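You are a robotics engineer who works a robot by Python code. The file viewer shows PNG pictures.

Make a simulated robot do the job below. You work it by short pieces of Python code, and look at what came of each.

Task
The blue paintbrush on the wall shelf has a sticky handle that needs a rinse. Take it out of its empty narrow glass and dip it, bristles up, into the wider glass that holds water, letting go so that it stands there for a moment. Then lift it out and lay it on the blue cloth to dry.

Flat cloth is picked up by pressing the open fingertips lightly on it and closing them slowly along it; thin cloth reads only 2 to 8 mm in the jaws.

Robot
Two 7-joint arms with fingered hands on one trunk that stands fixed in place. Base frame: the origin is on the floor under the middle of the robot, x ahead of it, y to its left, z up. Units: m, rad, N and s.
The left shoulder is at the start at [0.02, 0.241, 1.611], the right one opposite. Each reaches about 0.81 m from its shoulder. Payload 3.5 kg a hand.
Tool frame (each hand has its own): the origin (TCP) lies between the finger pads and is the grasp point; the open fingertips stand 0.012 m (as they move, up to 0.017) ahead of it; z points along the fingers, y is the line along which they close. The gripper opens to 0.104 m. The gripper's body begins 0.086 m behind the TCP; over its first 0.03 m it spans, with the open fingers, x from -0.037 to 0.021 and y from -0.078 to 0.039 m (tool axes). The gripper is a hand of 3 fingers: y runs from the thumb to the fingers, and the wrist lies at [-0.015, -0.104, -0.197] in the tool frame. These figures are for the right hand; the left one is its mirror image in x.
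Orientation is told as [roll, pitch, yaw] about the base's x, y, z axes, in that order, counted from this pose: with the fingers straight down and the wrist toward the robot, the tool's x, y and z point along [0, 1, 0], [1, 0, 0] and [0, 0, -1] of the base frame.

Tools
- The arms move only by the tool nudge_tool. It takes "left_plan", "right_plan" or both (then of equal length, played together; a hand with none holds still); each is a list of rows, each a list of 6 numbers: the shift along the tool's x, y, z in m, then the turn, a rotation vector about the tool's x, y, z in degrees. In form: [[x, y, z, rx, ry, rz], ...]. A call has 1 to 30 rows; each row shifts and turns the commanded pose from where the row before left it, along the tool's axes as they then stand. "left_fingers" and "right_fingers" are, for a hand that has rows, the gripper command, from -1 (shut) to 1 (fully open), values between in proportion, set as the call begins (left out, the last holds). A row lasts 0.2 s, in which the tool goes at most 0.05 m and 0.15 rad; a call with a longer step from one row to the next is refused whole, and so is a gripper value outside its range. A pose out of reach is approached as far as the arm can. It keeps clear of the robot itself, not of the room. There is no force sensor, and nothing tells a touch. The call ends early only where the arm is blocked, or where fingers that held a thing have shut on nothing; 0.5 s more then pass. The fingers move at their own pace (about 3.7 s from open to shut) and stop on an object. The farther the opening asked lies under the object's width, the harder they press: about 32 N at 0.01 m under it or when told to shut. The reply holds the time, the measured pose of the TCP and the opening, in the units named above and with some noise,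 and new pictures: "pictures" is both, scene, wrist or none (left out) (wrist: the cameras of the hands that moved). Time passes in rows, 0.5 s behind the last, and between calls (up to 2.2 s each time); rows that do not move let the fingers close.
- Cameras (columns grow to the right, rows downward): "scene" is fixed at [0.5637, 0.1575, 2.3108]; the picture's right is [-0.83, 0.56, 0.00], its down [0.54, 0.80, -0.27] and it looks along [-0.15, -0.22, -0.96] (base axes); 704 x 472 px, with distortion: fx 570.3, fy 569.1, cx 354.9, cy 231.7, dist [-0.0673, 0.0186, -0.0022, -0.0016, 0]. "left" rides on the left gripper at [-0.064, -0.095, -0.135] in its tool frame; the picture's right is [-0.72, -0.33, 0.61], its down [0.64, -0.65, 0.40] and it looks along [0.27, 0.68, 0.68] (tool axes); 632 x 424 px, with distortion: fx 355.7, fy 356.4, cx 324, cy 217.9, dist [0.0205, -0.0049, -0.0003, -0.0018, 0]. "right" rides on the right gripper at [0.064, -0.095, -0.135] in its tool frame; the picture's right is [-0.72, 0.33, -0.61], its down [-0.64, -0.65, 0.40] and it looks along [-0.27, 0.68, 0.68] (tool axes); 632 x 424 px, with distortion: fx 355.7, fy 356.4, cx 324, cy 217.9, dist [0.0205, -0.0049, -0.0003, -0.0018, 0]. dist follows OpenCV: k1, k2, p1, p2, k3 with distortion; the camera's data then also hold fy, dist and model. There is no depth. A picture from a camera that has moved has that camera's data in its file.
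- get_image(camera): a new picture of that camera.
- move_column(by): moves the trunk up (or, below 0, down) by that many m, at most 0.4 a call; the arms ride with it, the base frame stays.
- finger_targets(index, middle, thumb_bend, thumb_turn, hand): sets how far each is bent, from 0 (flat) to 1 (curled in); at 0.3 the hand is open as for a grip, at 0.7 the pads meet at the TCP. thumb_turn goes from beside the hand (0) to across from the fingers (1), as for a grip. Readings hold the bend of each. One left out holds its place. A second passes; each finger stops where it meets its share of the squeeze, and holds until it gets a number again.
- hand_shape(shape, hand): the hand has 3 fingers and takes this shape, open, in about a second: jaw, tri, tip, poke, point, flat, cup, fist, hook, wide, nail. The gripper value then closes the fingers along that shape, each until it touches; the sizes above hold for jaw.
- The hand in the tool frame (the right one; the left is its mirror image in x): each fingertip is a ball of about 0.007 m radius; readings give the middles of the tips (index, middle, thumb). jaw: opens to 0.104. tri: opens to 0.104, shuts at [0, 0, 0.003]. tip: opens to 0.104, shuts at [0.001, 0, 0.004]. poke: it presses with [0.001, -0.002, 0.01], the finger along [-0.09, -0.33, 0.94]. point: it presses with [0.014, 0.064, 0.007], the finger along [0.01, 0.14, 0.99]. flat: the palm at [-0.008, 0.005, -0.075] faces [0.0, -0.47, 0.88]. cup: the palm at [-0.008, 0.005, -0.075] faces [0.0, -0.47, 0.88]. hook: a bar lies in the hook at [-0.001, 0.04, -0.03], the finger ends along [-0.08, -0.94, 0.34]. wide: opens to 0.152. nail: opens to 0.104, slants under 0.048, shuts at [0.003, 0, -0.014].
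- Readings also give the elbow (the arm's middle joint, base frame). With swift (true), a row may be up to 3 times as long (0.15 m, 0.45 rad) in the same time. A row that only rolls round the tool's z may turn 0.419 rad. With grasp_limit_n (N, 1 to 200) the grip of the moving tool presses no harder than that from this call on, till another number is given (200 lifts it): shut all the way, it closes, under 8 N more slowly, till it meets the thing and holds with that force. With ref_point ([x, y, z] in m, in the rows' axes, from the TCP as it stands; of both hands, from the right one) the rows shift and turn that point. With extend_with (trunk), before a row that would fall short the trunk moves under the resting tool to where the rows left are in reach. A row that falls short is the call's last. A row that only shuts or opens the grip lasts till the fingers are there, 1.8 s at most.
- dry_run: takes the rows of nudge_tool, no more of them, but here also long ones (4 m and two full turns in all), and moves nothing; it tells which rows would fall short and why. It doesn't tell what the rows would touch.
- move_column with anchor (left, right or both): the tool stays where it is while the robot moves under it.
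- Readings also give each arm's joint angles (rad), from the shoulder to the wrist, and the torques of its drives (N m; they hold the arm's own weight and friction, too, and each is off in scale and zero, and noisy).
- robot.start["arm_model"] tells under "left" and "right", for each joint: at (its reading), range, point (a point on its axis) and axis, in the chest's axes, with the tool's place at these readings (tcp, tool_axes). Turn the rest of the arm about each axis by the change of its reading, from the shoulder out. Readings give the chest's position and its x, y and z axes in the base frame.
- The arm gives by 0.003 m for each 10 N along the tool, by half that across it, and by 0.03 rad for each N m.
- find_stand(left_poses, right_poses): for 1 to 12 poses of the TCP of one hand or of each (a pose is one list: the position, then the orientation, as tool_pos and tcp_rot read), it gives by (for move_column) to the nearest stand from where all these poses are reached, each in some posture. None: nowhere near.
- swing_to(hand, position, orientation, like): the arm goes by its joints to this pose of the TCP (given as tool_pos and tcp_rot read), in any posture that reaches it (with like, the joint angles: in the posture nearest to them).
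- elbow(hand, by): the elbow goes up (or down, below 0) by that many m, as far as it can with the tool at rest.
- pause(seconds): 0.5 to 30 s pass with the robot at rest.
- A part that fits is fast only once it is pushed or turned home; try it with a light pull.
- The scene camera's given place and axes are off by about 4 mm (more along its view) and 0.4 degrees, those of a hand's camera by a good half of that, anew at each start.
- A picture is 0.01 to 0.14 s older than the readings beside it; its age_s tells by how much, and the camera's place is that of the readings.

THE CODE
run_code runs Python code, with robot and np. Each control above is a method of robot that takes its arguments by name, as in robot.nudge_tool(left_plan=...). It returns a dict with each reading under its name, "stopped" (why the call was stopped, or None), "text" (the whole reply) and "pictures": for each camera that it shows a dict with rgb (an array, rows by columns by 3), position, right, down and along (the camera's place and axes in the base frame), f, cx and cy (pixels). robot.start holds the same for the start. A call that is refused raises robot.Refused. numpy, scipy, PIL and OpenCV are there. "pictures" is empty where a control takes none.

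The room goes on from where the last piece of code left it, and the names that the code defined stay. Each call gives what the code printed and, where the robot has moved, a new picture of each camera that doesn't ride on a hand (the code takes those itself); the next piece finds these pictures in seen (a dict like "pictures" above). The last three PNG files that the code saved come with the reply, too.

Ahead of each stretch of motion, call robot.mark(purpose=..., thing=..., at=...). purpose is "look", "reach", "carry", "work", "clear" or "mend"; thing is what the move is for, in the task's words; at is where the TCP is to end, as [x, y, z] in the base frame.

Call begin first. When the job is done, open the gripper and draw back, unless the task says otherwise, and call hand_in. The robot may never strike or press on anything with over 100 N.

Request:
begin()

```text
The code runs in /workdir/runs/start0.
t: 0.0
left_tool_pos: [0.4764, 0.1816, 1.7432]
left_tcp_rot: [-0.002, 0.0, 0.003]
left_gripper_width: 0.1035
left_shape: jaw
left_bend: [0.3, 0.3, 0.3, 0.97]
left_fingertips: [[-0.006, 0.0582, 0.0028], [0.0111, 0.0584, 0.0042], [-0.0003, -0.0586, 0.0017]]
left_joint angles: [2.162, 0.548, -1.306, 1.374, 1.477, -1.792, 0.81]
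left_joint torques: [8.28, -1.41, 3.97, -0.64, -0.36, 0.35, 0.05]
left_elbow: [0.2421, 0.3746, 1.7655]
right_tool_pos: [0.5117, -0.1819, 1.7221]
right_tcp_rot: [0.001, 0.0, -0.003]
right_gripper_width: 0.1039
right_shape: jaw
right_bend: [0.3, 0.3, 0.3, 0.97]
right_fingertips: [[0.0057, 0.0576, 0.0032], [-0.0115, 0.0592, 0.0044], [-0.0001, -0.0599, 0.0016]]
right_joint angles: [2.281, 0.531, -1.632, 1.297, -1.51, 1.559, -2.377]
right_joint torques: [12.16, -1.02, 5.69, -2.04, -0.48, -0.43, 0.11]
right_elbow: [0.2287, -0.3679, 1.7896]
trunk travel left (down, up): [-0.705, 0.049]
chest position: [0.0, -0.0001, 1.6105]
chest axes: [[1.0, 0.0, -0.0007], [0.0, 1.0, 0.0], [0.0007, 0.0, 1.0]]
at 0 s; pictures: scene
```

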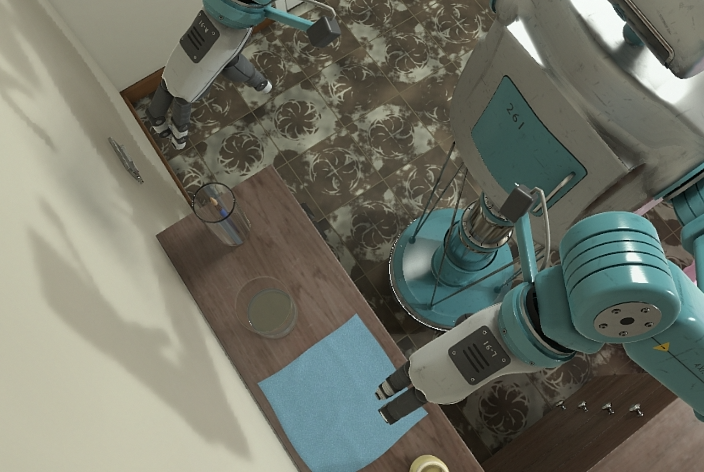

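```python
import cv2, json
from PIL import Image
print({k:v for k,v in robot.start.items() if k not in ('pictures','text')})
P={}
for c in ['scene','left','right']:
    r=robot.get_image(camera=c)
    p=r['pictures'][c]; P[c]=p
    print(c,{k:v for k,v in p.items() if k!='rgb'})
    Image.fromarray(p['rgb']).resize((p['rgb'].shape[1]*2,p['rgb'].shape[0]*2),Image.LANCZOS).save(f'{c}0.png')
```

```text
{'stopped': None, 't': 0.0, 'left_tool_pos': [0.4764, 0.1816, 1.7432], 'left_tcp_rot': [-0.002, 0.0, 0.003], 'left_gripper_width': 0.1035, 'left_shape': 'jaw', 'left_bend': [0.3, 0.3, 0.3, 0.97], 'left_fingertips': [[-0.006, 0.0582, 0.0028], [0.0111, 0.0584, 0.0042], [-0.0003, -0.0586, 0.0017]], 'left_joint angles': [2.162, 0.548, -1.306, 1.374, 1.477, -1.792, 0.81], 'left_joint torques': [8.28, -1.41, 3.97, -0.64, -0.36, 0.35, 0.05], 'left_elbow': [0.2421, 0.3746, 1.7655], 'right_tool_pos': [0.5117, -0.1819, 1.7221], 'right_tcp_rot': [0.001, 0.0, -0.003], 'right_gripper_width': 0.1039, 'right_shape': 'jaw', 'right_bend': [0.3, 0.3, 0.3, 0.97], 'right_fingertips': [[0.0057, 0.0576, 0.0032], [-0.0115, 0.0592, 0.0044], [-0.0001, -0.0599, 0.0016]], 'right_joint angles': [2.281, 0.531, -1.632, 1.297, -1.51, 1.559, -2.377], 'right_joint torques': [12.16, -1.02, 5.69, -2.04, -0.48, -0.43, 0.11], 'right_elbow': [0.2287, -0.3679, 1.7896], 'trunk travel left (down, up)': [-0.705, 0.049], 'chest position': [0.0, -0.0001, 1.6105], 'chest axes': [[1.0, 0.0, -0.0007], [0.0, 1.0, 0.0], [0.0007, 0.0, 1.0]], 'arm_model': {'left': {'at': [2.16229, 0.54891, -1.30586, 1.37323, 1.47725, -1.79298, 0.80948], 'range': [[-1.15192, 2.96706], [-0.40143, 2.56563], [-2.56563, 2.56563], [0.03491, 2.51327], [-2.86234, 2.86234], [-2.00713, 2.00713], [-3.00197, 3.00197]], 'point': [[0.02, 0.1735, 0.0], [0.02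, 0.2405, 0.0], [0.0841, 0.2877, 0.043], [0.2414, 0.3742, 0.1578], [0.2959, 0.3308, 0.2202], [0.3727, 0.1973, 0.3304], [0.4058, 0.1973, 0.2864]], 'axis': [[0.0, -1.0, 0.0], [-0.5577, 0.0, 0.8301], [-0.7081, -0.5217, -0.4757], [0.6516, -0.2234, -0.7249], [-0.4057, 0.7049, -0.5818], [-0.5773, -0.6911, -0.4348], [-0.6019, 0.0002, 0.7986]], 'slides': [False, False, False, False, False, False, False], 'tcp': [0.4772, 0.1821, 0.1331], 'tool_axes': [[-0.0013, 1.0, -0.0013], [1.0, 0.0013, 0.0], [0.0, -0.0013, -1.0]]}, 'right': {'at': [2.28132, 0.53075, -1.63153, 1.29626, -1.51006, 1.55875, -2.37644], 'range': [[-1.15192, 2.96706], [-0.40143, 2.56563], [-2.56563, 2.56563], [0.03491, 2.51327], [-2.86234, 2.86234], [-2.00713, 2.00713], [-3.00197, 3.00197]], 'point': [[0.02, -0.1735, 0.0], [0.02, -0.2405, 0.0], [0.0791, -0.2863, 0.0509], [0.2293, -0.3685, 0.1778], [0.2961, -0.3276, 0.2291], [0.4066, -0.1967, 0.3096], [0.4398, -0.1967, 0.2657]], 'axis': [[0.0, -1.0, 0.0], [0.6523, 0.0, -0.758], [0.6537, -0.5062, 0.5625], [-0.6278, 0.0523, 0.7766], [0.5839, 0.6914, 0.4255], [-0.5518, 0.7225, -0.4166], [0.6024, 0.0, -0.7982]], 'slides': [False, False, False, False, False, False, False], 'tcp': [0.5112, -0.1816, 0.1125], 'tool_axes': [[0.0014, 1.0, 0.001], [1.0, -0.0014, 0.0008], [0.0008, 0.001, -1.0]]}}}
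scene {'position': array([0.5637, 0.1575, 2.3108]), 'right': array([-0.83  ,  0.5578,  0.    ]), 'down': array([ 0.537 ,  0.799 , -0.2707]), 'along': array([-0.151 , -0.2247, -0.9627]), 'f': 570.3, 'cx': 354.9, 'cy': 231.7, 'fy': 569.1, 'dist': array([-0.0673,  0.0186, -0.0022, -0.0016,  0.    ]), 'model': 'radial', 'age_s': 0.053}
left {'position': array([0.3827, 0.1175, 1.8786]), 'right': array([-0.3262, -0.7199, -0.6127]), 'down': array([-0.6529,  0.6403, -0.4046]), 'along': array([ 0.6835,  0.2681, -0.6789]), 'f': 355.7, 'cx': 324.0, 'cy': 217.9, 'fy': 356.4, 'dist': array([ 0.0205, -0.0049, -0.0003, -0.0018,  0.    ]), 'model': 'radial', 'age_s': 0.043}
right {'position': array([ 0.4168, -0.1163,  1.858 ]), 'right': array([ 0.3238, -0.7211,  0.6125]), 'down': array([-0.6541, -0.6383, -0.4058]), 'along': array([ 0.6837, -0.2693, -0.6784]), 'f': 355.7, 'cx': 324.0, 'cy': 217.9, 'fy': 356.4, 'dist': array([ 0.0205, -0.0049, -0.0003, -0.0018,  0.    ]), 'model': 'radial', 'age_s': 0.034}
at 0 s; pictures: scene0.png, left0.png, right0.png
```

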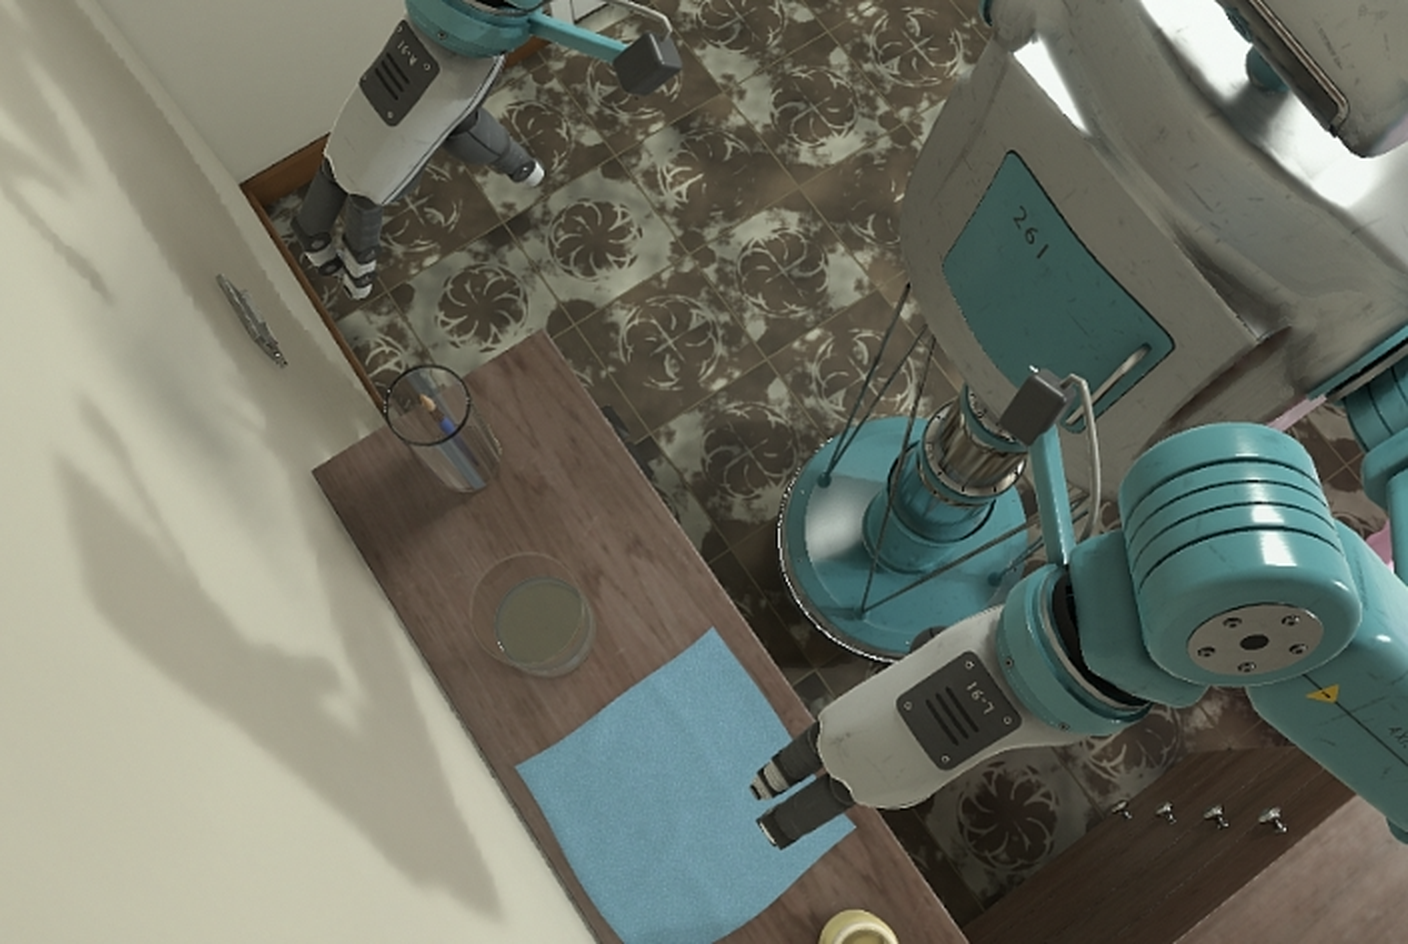

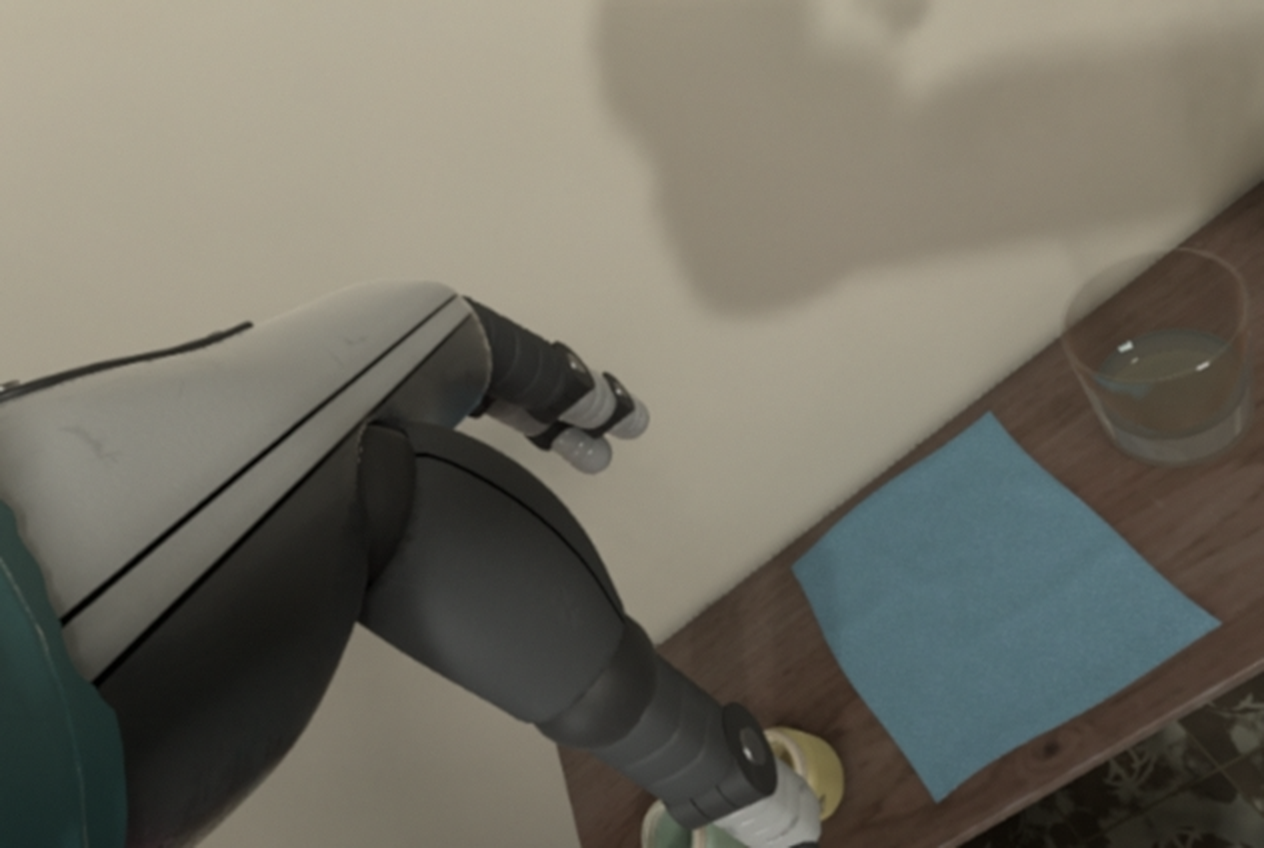

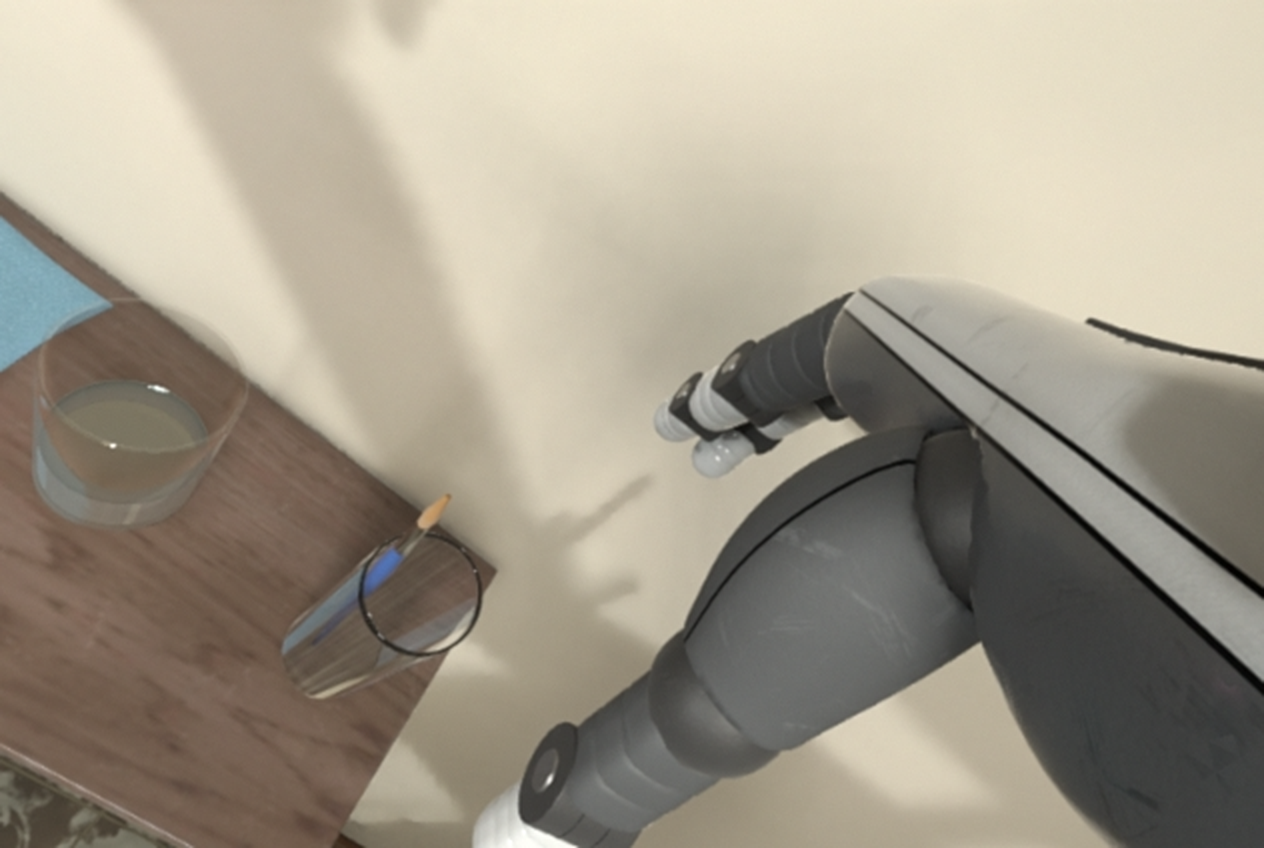

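```python
def K(p): return np.array([[p['f'],0,p['cx']],[0,p.get('fy',p['f']),p['cy']],[0,0,1.]])
def Rc(p):
    R=np.array([p['right'],p['down'],p['along']],float)
    u,s,vt=np.linalg.svd(R); return u@vt
def ray(p,uv):
    n=cv2.undistortPoints(np.array([[uv]],float),K(p),np.array(p['dist'],float))[0,0]
    d=Rc(p).T@np.array([n[0],n[1],1.]); return np.array(p['position'],float),d/np.linalg.norm(d)
def proj(p,X):
    X=np.atleast_2d(np.array(X,float)); c=(X-p['position'])@Rc(p).T
    return cv2.projectPoints(c,np.zeros(3),np.zeros(3),K(p),np.array(p['dist'],float))[0][:,0]
def tri(*obs):
    A=np.zeros((3,3));b=np.zeros(3);rs=[]
    for p,uv in obs:
        o,d=ray(p,uv);M=np.eye(3)-np.outer(d,d);A+=M;b+=M@o;rs.append((o,M))
    X=np.linalg.solve(A,b); return X,[round(float(np.linalg.norm(M@(X-o))),4) for o,M in rs]
def onz(p,uv,z):
    o,d=ray(p,uv); return o+d*(z-o[2])/d[2]
def crop(p,box,name,s=8,pts=None,step=10,gain=1):
    x0,y0,x1,y1=box
    im=cv2.resize(np.ascontiguousarray(p['rgb'][y0:y1,x0:x1]),None,fx=s,fy=s,interpolation=cv2.INTER_CUBIC)
    if gain!=1: im=np.clip(im.astype(float)*gain,0,255).astype(np.uint8)
    for x in range((x0//step+1)*step,x1,step):
        X=int((x-x0+.5)*s); cv2.line(im,(X,0),(X,8),(255,255,0),1); cv2.putText(im,str(x),(X-12,20),0,.4,(255,255,0),1)
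    for y in range((y0//step+1)*step,y1,step):
        Y=int((y-y0+.5)*s); cv2.line(im,(0,Y),(8,Y),(255,255,0),1); cv2.putText(im,str(y),(10,Y+4),0,.4,(255,255,0),1)
    if pts is not None:
        for u,v in pts: cv2.circle(im,(int((u-x0+.5)*s),int((v-y0+.5)*s)),2,(255,0,0),-1)
    Image.fromarray(im).save(name)
crop(P['scene'],(175,165,275,265),'a.png',10,gain=1.4)
crop(P['right'],(130,235,260,360),'b.png',8,gain=1.1)
crop(P['scene'],(220,260,320,360),'c.png',10,gain=1.5)
```

```text
at 0 s; pictures: a.png, b.png, c.png
```

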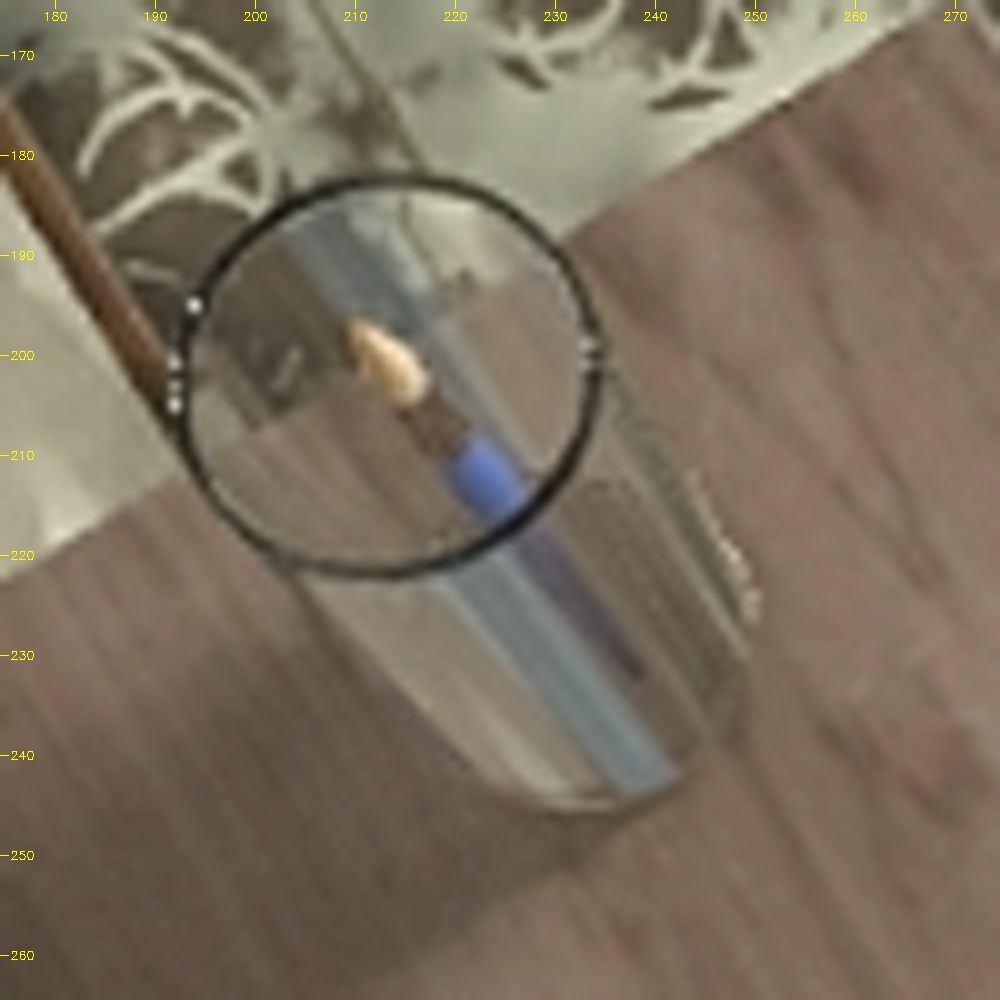

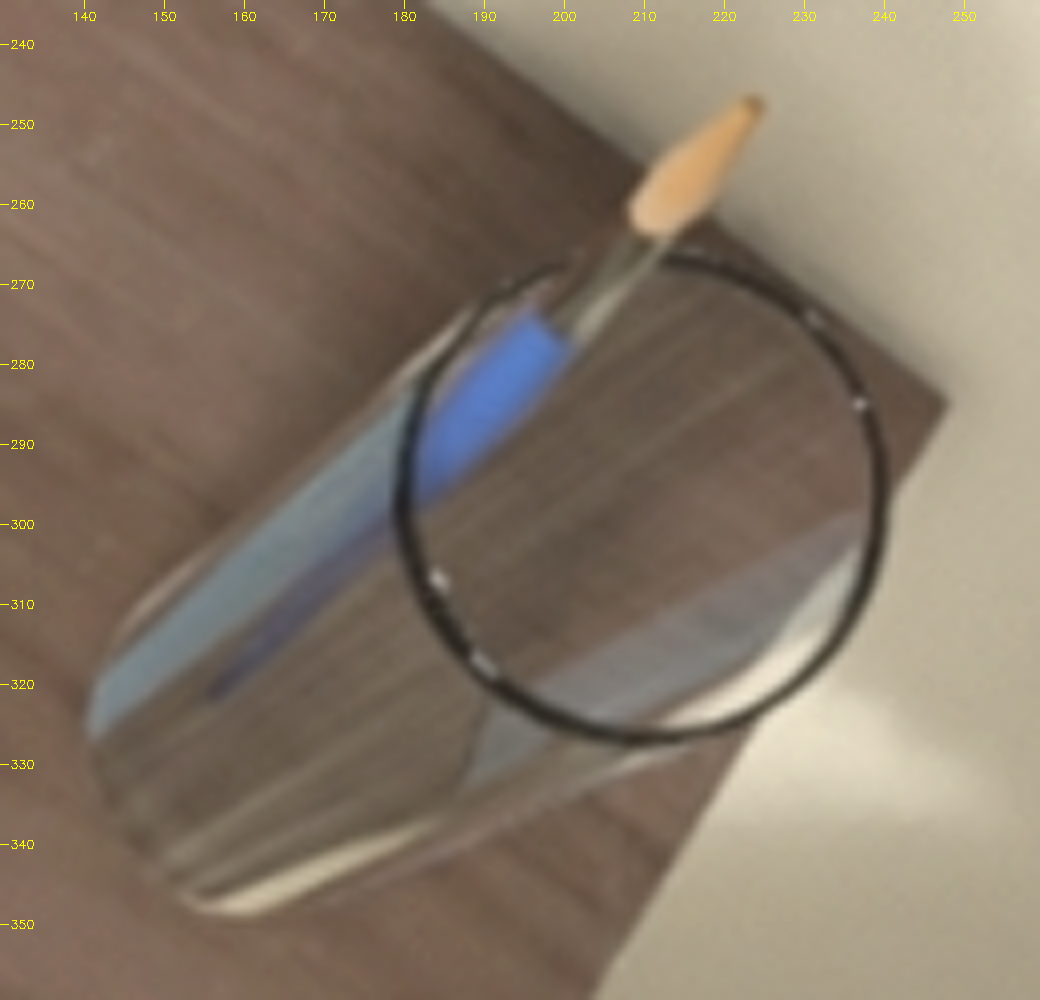

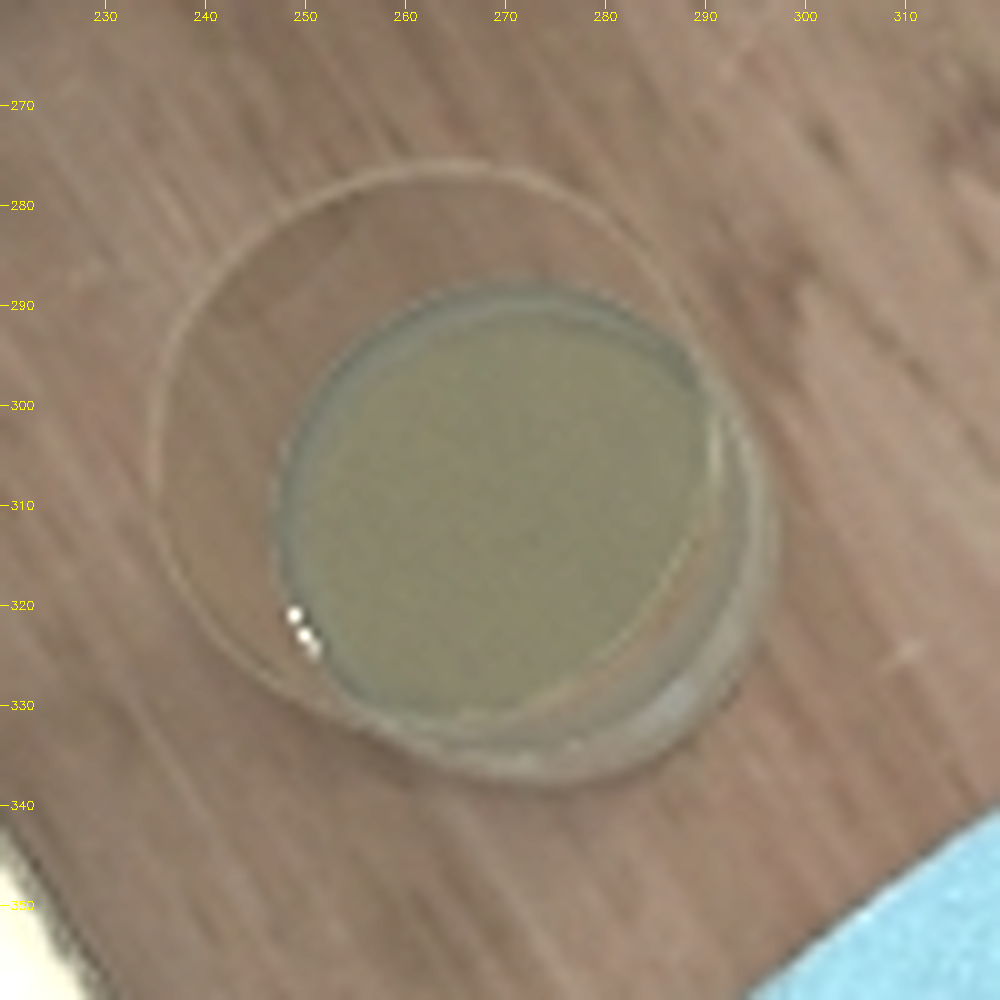

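```python
S,L,R_=P['scene'],P['left'],P['right']
print('tip',tri((S,(210,197)),(R_,(223.8,247.3))))
print('bristle base',tri((S,(215.3,203)),(R_,(211,261.5))))
print('blue top',tri((S,(221.5,210.5)),(R_,(198,276.5))))
print('end',tri((S,(238.3,232)),(R_,(155.8,321.5))))
print('shelf corner wall',tri((S,(156,235)),(R_,(248,285))))
print('cloth corner wall',tri((S,(257.7,383.3)),(R_,(56.5,152)),(L,(495,205))))
print('cloth corner front',tri((S,(356.3,313.5)),(L,(610.5,311.5))))
print('cloth corner front2',tri((S,(427.5,414)),(L,(468.5,401))))
crop(P['right'],(5,135,135,275),'a.png',7,gain=1.4)
crop(P['left'],(515,110,632,245),'b.png',7,gain=1.8)
crop(P['scene'],(240,290,480,472),'c.png',5,gain=1.2,step=20)
```

```text
tip (array([ 0.58322545, -0.1558495 ,  1.58908778]), [0.0037, 0.0037])
bristle base (array([ 0.58239678, -0.15803145,  1.55781687]), [0.0035, 0.0035])
blue top (array([ 0.58210799, -0.16076911,  1.51793681]), [0.0025, 0.0025])
end (array([ 0.57965015, -0.17389884,  1.35549196]), [0.0052, 0.0052])
shelf corner wall (array([ 0.70698452, -0.2576526 ,  1.33928367]), [0.0035, 0.0035])
cloth corner wall (array([0.68589443, 0.06252772, 1.35442549]), [0.004, 0.0031, 0.0018])
cloth corner front (array([0.49014517, 0.0550049 , 1.33688435]), [0.0027, 0.0027])
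cloth corner front2 (array([0.4855079 , 0.2565035 , 1.35122779]), [0.0027, 0.0027])
at 0 s; pictures: a.png, b.png, c.png
```

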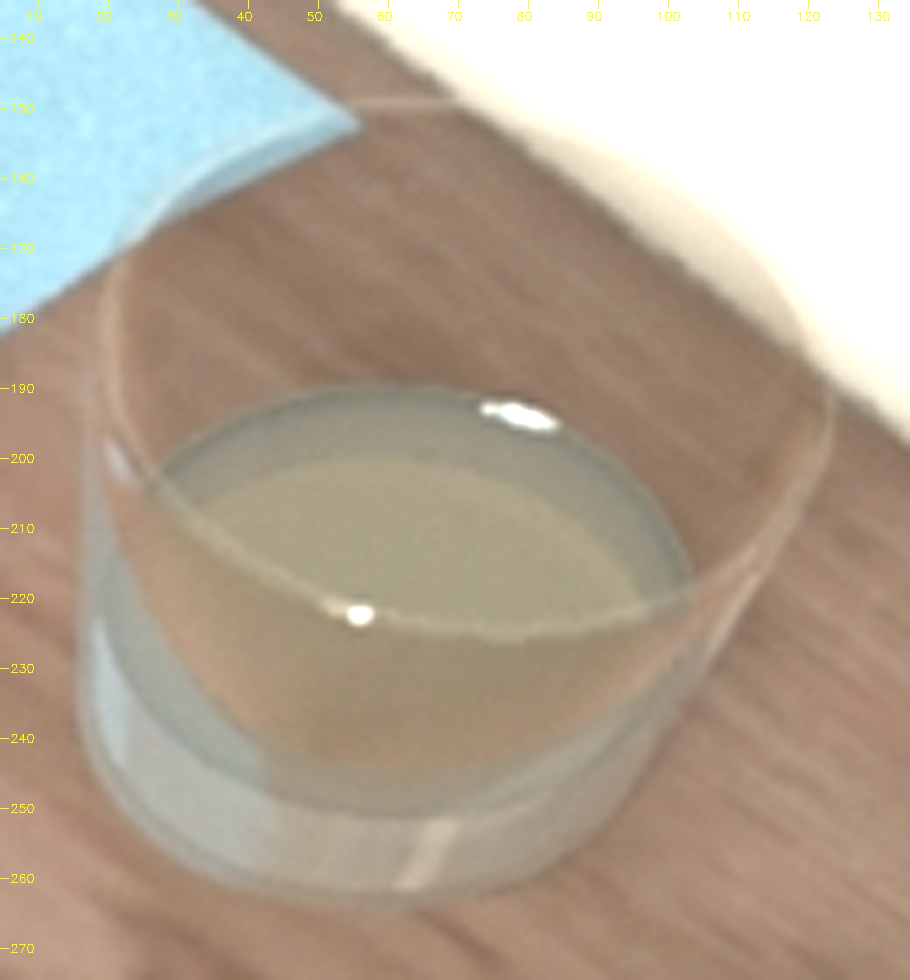

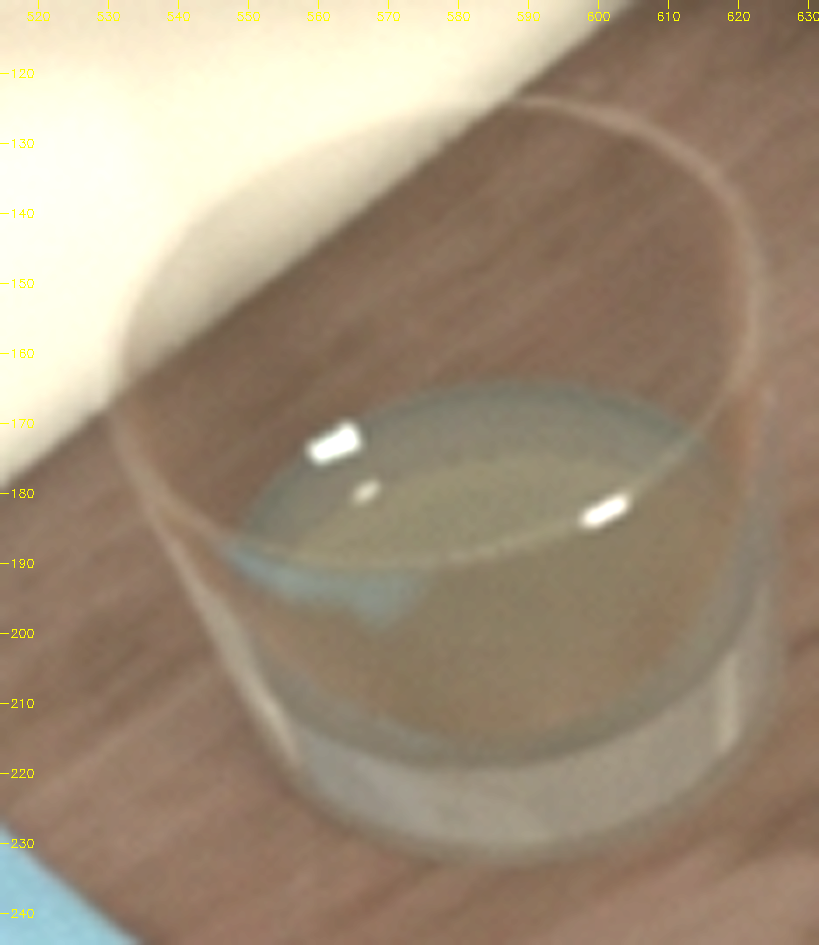

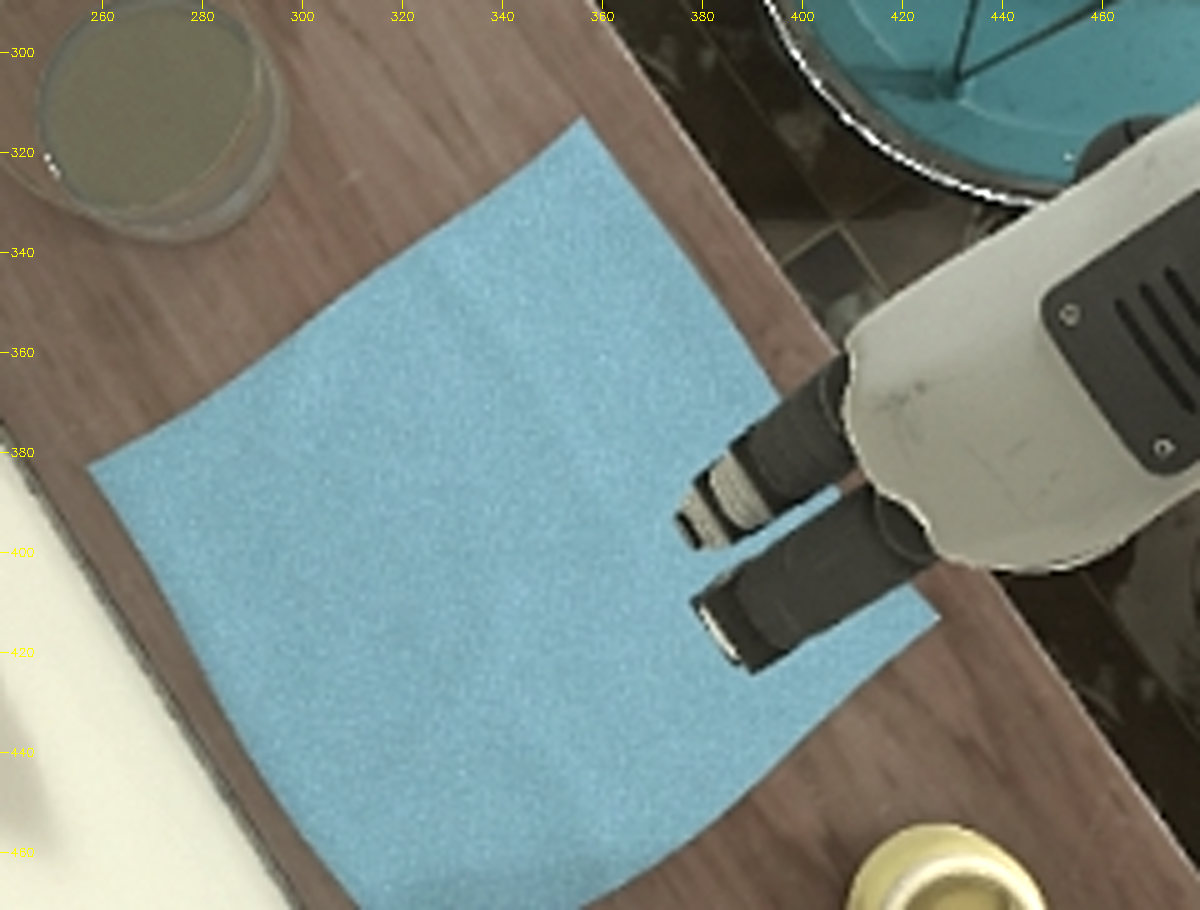

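```python
from scipy.optimize import least_squares
from scipy.spatial.transform import Rotation as Rot
R0=np.array([[0,1,0],[1,0,0],[0,0,-1.]]).T
def Rt(rpy): return Rot.from_euler('xyz',rpy).as_matrix()@R0
def rpy(R): return Rot.from_matrix(R@R0.T).as_euler('xyz')
st=robot.start
for h in ['left','right']:
    T=np.array(st[h+'_tool_pos'])+np.array(st[h+'_fingertips'])@Rt(st[h+'_tcp_rot']).T
    print(h,T,proj(S,T),proj(P[h],T))
    if h=='right':
        crop(S,(130,40,290,160),'a.png',7,pts=proj(S,T),gain=1.3)
        crop(R_,(310,170,410,250),'b.png',8,pts=proj(R_,T))
    else:
        crop(L,(250,160,350,250),'c.png',8,pts=proj(L,T),gain=1.3)
```

```text
left [[0.53461775 0.17576904 1.74041201]
 [0.53476646 0.19286673 1.73897781]
 [0.41780117 0.1811208  1.7415006 ]] [[390.2222529  389.40732311]
 [400.05435485 404.4682153 ]
 [489.45388185 326.28693374]] [[312.59670463 207.91094727]
 [294.22918269 226.78110297]
 [395.10852996 413.63785273]]
right [[ 0.56931685 -0.17636963  1.7189057 ]
 [ 0.57086525 -0.19357314  1.7176885 ]
 [ 0.45179997 -0.1818187   1.7204999 ]] [[186.71511838 140.60404691]
 [178.58068833 130.36628435]
 [272.05164828  84.72428513]] [[336.41794242 209.65027864]
 [355.59048    226.74007018]
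 [255.67993987 416.7190791 ]]
at 0 s; pictures: c.png, a.png, b.png
```

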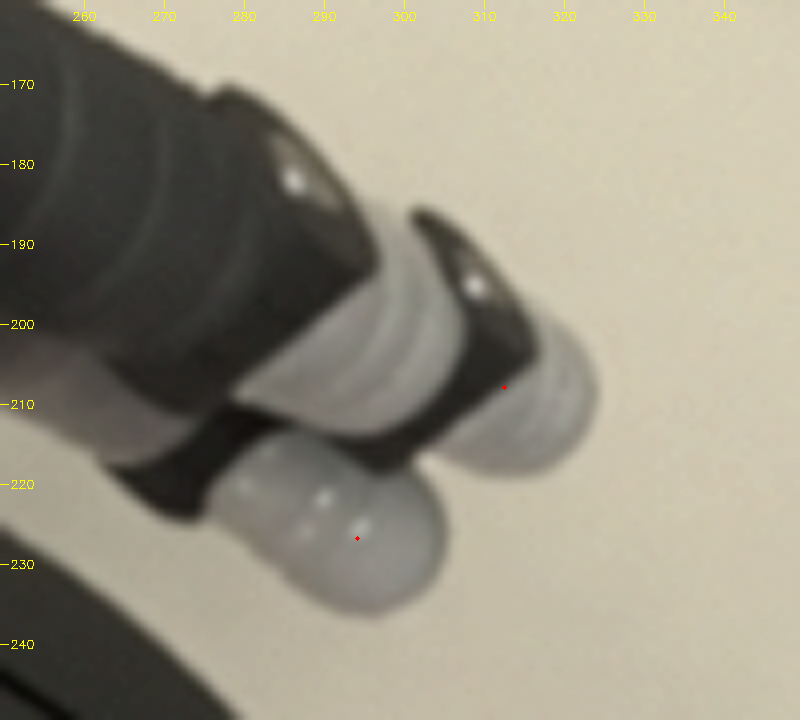

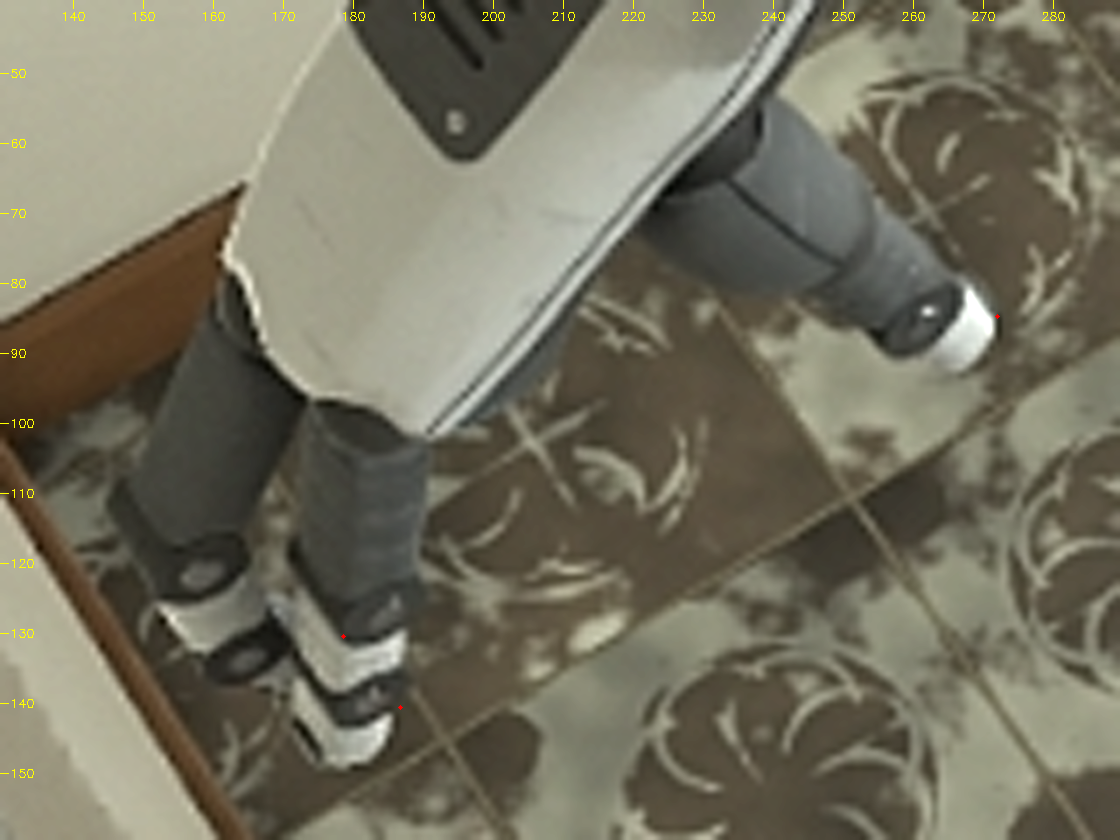

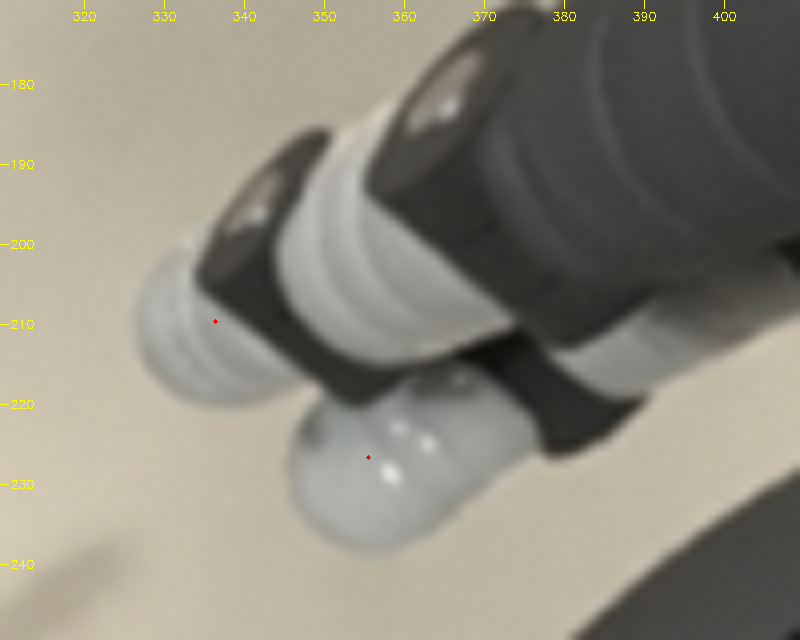

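```python
def adj(p,d):
    q=dict(p); Rm=Rot.from_rotvec(d[3:]).as_matrix()@Rc(p)
    q['position']=np.array(p['position'])+Rc(p).T@d[:3]; q['right'],q['down'],q['along']=Rm; return q
th=np.linspace(0,2*np.pi,361)
def circ(c,r): return np.c_[c[0]+r*np.cos(th),c[1]+r*np.sin(th),np.full_like(th,c[2])]
def cres(p,c,r,uvs):
    out=[]
    for uv in uvs:
        X=onz(p,uv,c[2]); v=X[:2]-c[:2]; Y=np.r_[c[:2]+v/np.linalg.norm(v)*r,c[2]]
        out.append(np.sign(np.linalg.norm(v)-r)*np.linalg.norm(proj(p,Y)[0]-uv))
    return out
pts={'tip':dict(S=(210,197),R=(223.8,247.3)),'bb':dict(S=(215.3,203),R=(211,261.5)),'bt':dict(S=(221.8,210.8),R=(198,276.5)),
'end':dict(S=(238.3,232),R=(155.8,321.5)),'sc':dict(S=(156,235),R=(248,285)),'c1':dict(S=(257.2,383.2),R=(56.5,152.3),L=(495,205)),
'c2':dict(S=(356.2,312.8),L=(610.5,311.5)),'c3':dict(S=(427.7,413.2),L=(468.5,401))}
circs={'nr':dict(S=[(192.3,203),(213.5,182.5),(234,201),(212,221.8),(198,190),(228,216),(228.5,188),(199,217)],R=[(179.7,297),(210,326.8),(239.6,297),(215,267),(190,317.5),(231,274.5),(230,319),(185,278)]),
'wr':dict(S=[(235,305),(264,276.2),(291.2,304),(264,331.5),(243,285),(282,283),(243,324.5),(283,322)],R=[(20.5,185),(56,222.3),(78,224.7),(123,194),(62,149.3),(35,157),(101,220),(32,209)],L=[(590,124.3),(622,155),(601,182.5),(570,191),(531.5,167),(545,186),(612,131)]),
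'wb':dict(S=[(275,338.5),(297.7,313),(290,332)],R=[(57,264.5),(16,238),(30,258),(85,257)],L=[(587,233),(610,227),(565,228),(624,212)]),
'nb':dict(S=[(233,246),(250.5,228),(245,240.5)],R=[(140,326),(158,349),(146,340)])}
pn=list(pts);cn=list(circs)
cams0=dict(S=S,L=L,R=R_)
TL=np.array(st['left_tool_pos'])+np.array([[-.006,.0586,.003],[.011,.0586,.004],[0,-.0595,.002]])@Rt(st['left_tcp_rot']).T
TR=np.array(st['right_tool_pos'])+np.array([[.006,.0586,.003],[-.011,.0586,.004],[0,-.0595,.002]])@Rt(st['right_tcp_rot']).T
def unpack(x):
    C={k:adj(cams0[k],x[6*i:6*i+6]) for i,k in enumerate('SLR')}
    X={k:x[18+3*i:21+3*i] for i,k in enumerate(pn)}; o=18+3*len(pn)
    Q={k:x[o+4*i:o+4*i+4] for i,k in enumerate(cn)}; return C,X,Q,x[-1]
def f(x):
    C,X,Q,zs=unpack(x); r=[]
    r+=list(x[:3]/[.004,.004,.006])+list(x[3:6]/.006)
    for i in (1,2): r+=list(x[6*i:6*i+3]/.0025)+list(x[6*i+3:6*i+6]/.004)
    for k in pn:
        for c,uv in pts[k].items(): r+=list((proj(C[c],X[k])[0]-uv)/.6)
    for k in cn:
        for c,uvs in circs[k].items(): r+=list(np.array(cres(C[c],Q[k][:3],Q[k][3],uvs))/(.6 if k[1]=='r' else 1.2))
    r+=list((proj(C['L'],TL[:2])-[(313.5,208.5),(295,226)]).ravel()/1.2)
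    r+=list((proj(C['R'],TR[:2])-[(337,209.7),(356,227.8)]).ravel()/1.2)
    r+=list((proj(C['S'],TR[[0,2]])-[(179.5,142.5),(265,86)]).ravel()/2)
    r+=[(X['sc'][2]-zs)/.001]+[(X[k][2]-zs-.002)/.0015 for k in('c1','c2','c3')]+[(Q[k][2]-zs)/.002 for k in('wb','nb')]
    r+=list((Q['wb'][:2]-Q['wr'][:2])/.0005)+list((Q['nb'][:2]-Q['nr'][:2])/.0005)
    return np.array(r)
x0=np.r_[np.zeros(18),np.concatenate([tri(*[(cams0[c],uv) for c,uv in pts[k].items()])[0] for k in pn]),.58,-.18,1.5,.03,.61,-.03,1.44,.045,.61,-.03,1.345,.04,.58,-.18,1.345,.03,1.345]
sol=least_squares(f,x0,x_scale=.001)
C,X,Q,zs=unpack(sol.x)
np.set_printoptions(precision=4,suppress=True,linewidth=160)
print(sol.cost,len(sol.fun),sol.x[:18].reshape(3,6));print(X);print(Q);print(zs)
print(np.sqrt(np.diag(np.linalg.inv(sol.jac.T@sol.jac)))[18:])
for uv in [(272,165),(360,295),(480,465),(240,376),(298,471),(430,470)]: print(uv,onz(C['S'],uv,zs))
print('c4',onz(C['L'],(396,284),zs))
for h in ['right']:
    print(robot.start['text'])
```

```text
23.745315933399848 130 [[ 0.0027  0.0013 -0.0001 -0.0014 -0.0059 -0.0042]
 [-0.0003 -0.0004 -0.0043  0.      0.0005  0.0014]
 [-0.0006 -0.0006  0.0017  0.0001 -0.0013  0.004 ]]
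{'tip': array([ 0.5777, -0.1521,  1.5954]), 'bb': array([ 0.577 , -0.1544,  1.5648]), 'bt': array([ 0.5771, -0.1573,  1.5257]), 'end': array([ 0.5744, -0.1702,  1.3644]), 'sc': array([ 0.6973, -0.2506,  1.3555]), 'c1': array([0.6823, 0.0621, 1.3575]), 'c2': array([0.4846, 0.0581, 1.3576]), 'c3': array([0.4812, 0.2569, 1.3576])}
{'nr': array([ 0.58  , -0.1829,  1.5048,  0.0313]), 'wr': array([ 0.6002, -0.0165,  1.4805,  0.0409]), 'wb': array([ 0.6002, -0.0164,  1.3563,  0.0392]), 'nb': array([ 0.58  , -0.1829,  1.3559,  0.0296])}
1.3556725191156758
[0.0016 0.001  0.0024 0.0017 0.001  0.0028 0.0017 0.0011 0.0032 0.0021 0.0017 0.0056 0.0027 0.0022 0.0046 0.0026 0.0012 0.0045 0.0016 0.0012 0.0047 0.0017
 0.0022 0.0047 0.0017 0.0012 0.003  0.0003 0.0018 0.0008 0.0029 0.0003 0.0018 0.0009 0.0047 0.0007 0.0017 0.0013 0.0049 0.0012 0.0045]
(272, 165) [ 0.4599 -0.2478  1.3557]
(360, 295) [0.4622 0.0363 1.3557]
(480, 465) [0.4592 0.3694 1.3557]
(240, 376) [0.7001 0.0372 1.3557]
(298, 471) [0.7014 0.2138 1.3557]
(430, 470) [0.5289 0.3301 1.3557]
c4 [0.678  0.2609 1.3557]
t: 0.0
left_tool_pos: [0.4764, 0.1816, 1.7432]
left_tcp_rot: [-0.002, 0.0, 0.003]
left_gripper_width: 0.1035
left_shape: jaw
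left_bend: [0.3, 0.3, 0.3, 0.97]
left_fingertips: [[-0.006, 0.0582, 0.0028], [0.0111, 0.0584, 0.0042], [-0.0003, -0.0586, 0.0017]]
left_joint angles: [2.162, 0.548, -1.306, 1.374, 1.477, -1.792, 0.81]
left_joint torques: [8.28, -1.41, 3.97, -0.64, -0.36, 0.35, 0.05]
left_elbow: [0.2421, 0.3746, 1.7655]
right_tool_pos: [0.5117, -0.1819, 1.7221]
right_tcp_rot: [0.001, 0.0, -0.003]
right_gripper_width: 0.1039
right_shape: jaw
right_bend: [0.3, 0.3, 0.3, 0.97]
right_fingertips: [[0.0057, 0.0576, 0.0032], [-0.0115, 0.0592, 0.0044], [-0.0001, -0.0599, 0.0016]]
right_joint angles: [2.281, 0.531, -1.632, 1.297, -1.51, 1.559, -2.377]
right_joint torques: [12.16, -1.02, 5.69, -2.04, -0.48, -0.43, 0.11]
right_elbow: [0.2287, -0.3679, 1.7896]
trunk travel left (down, up): [-0.705, 0.049]
chest position: [0.0, -0.0001, 1.6105]
chest axes: [[1.0, 0.0, -0.0007], [0.0, 1.0, 0.0], [0.0007, 0.0, 1.0]]
at 0 s; pictures: none, as the robot has not moved
```

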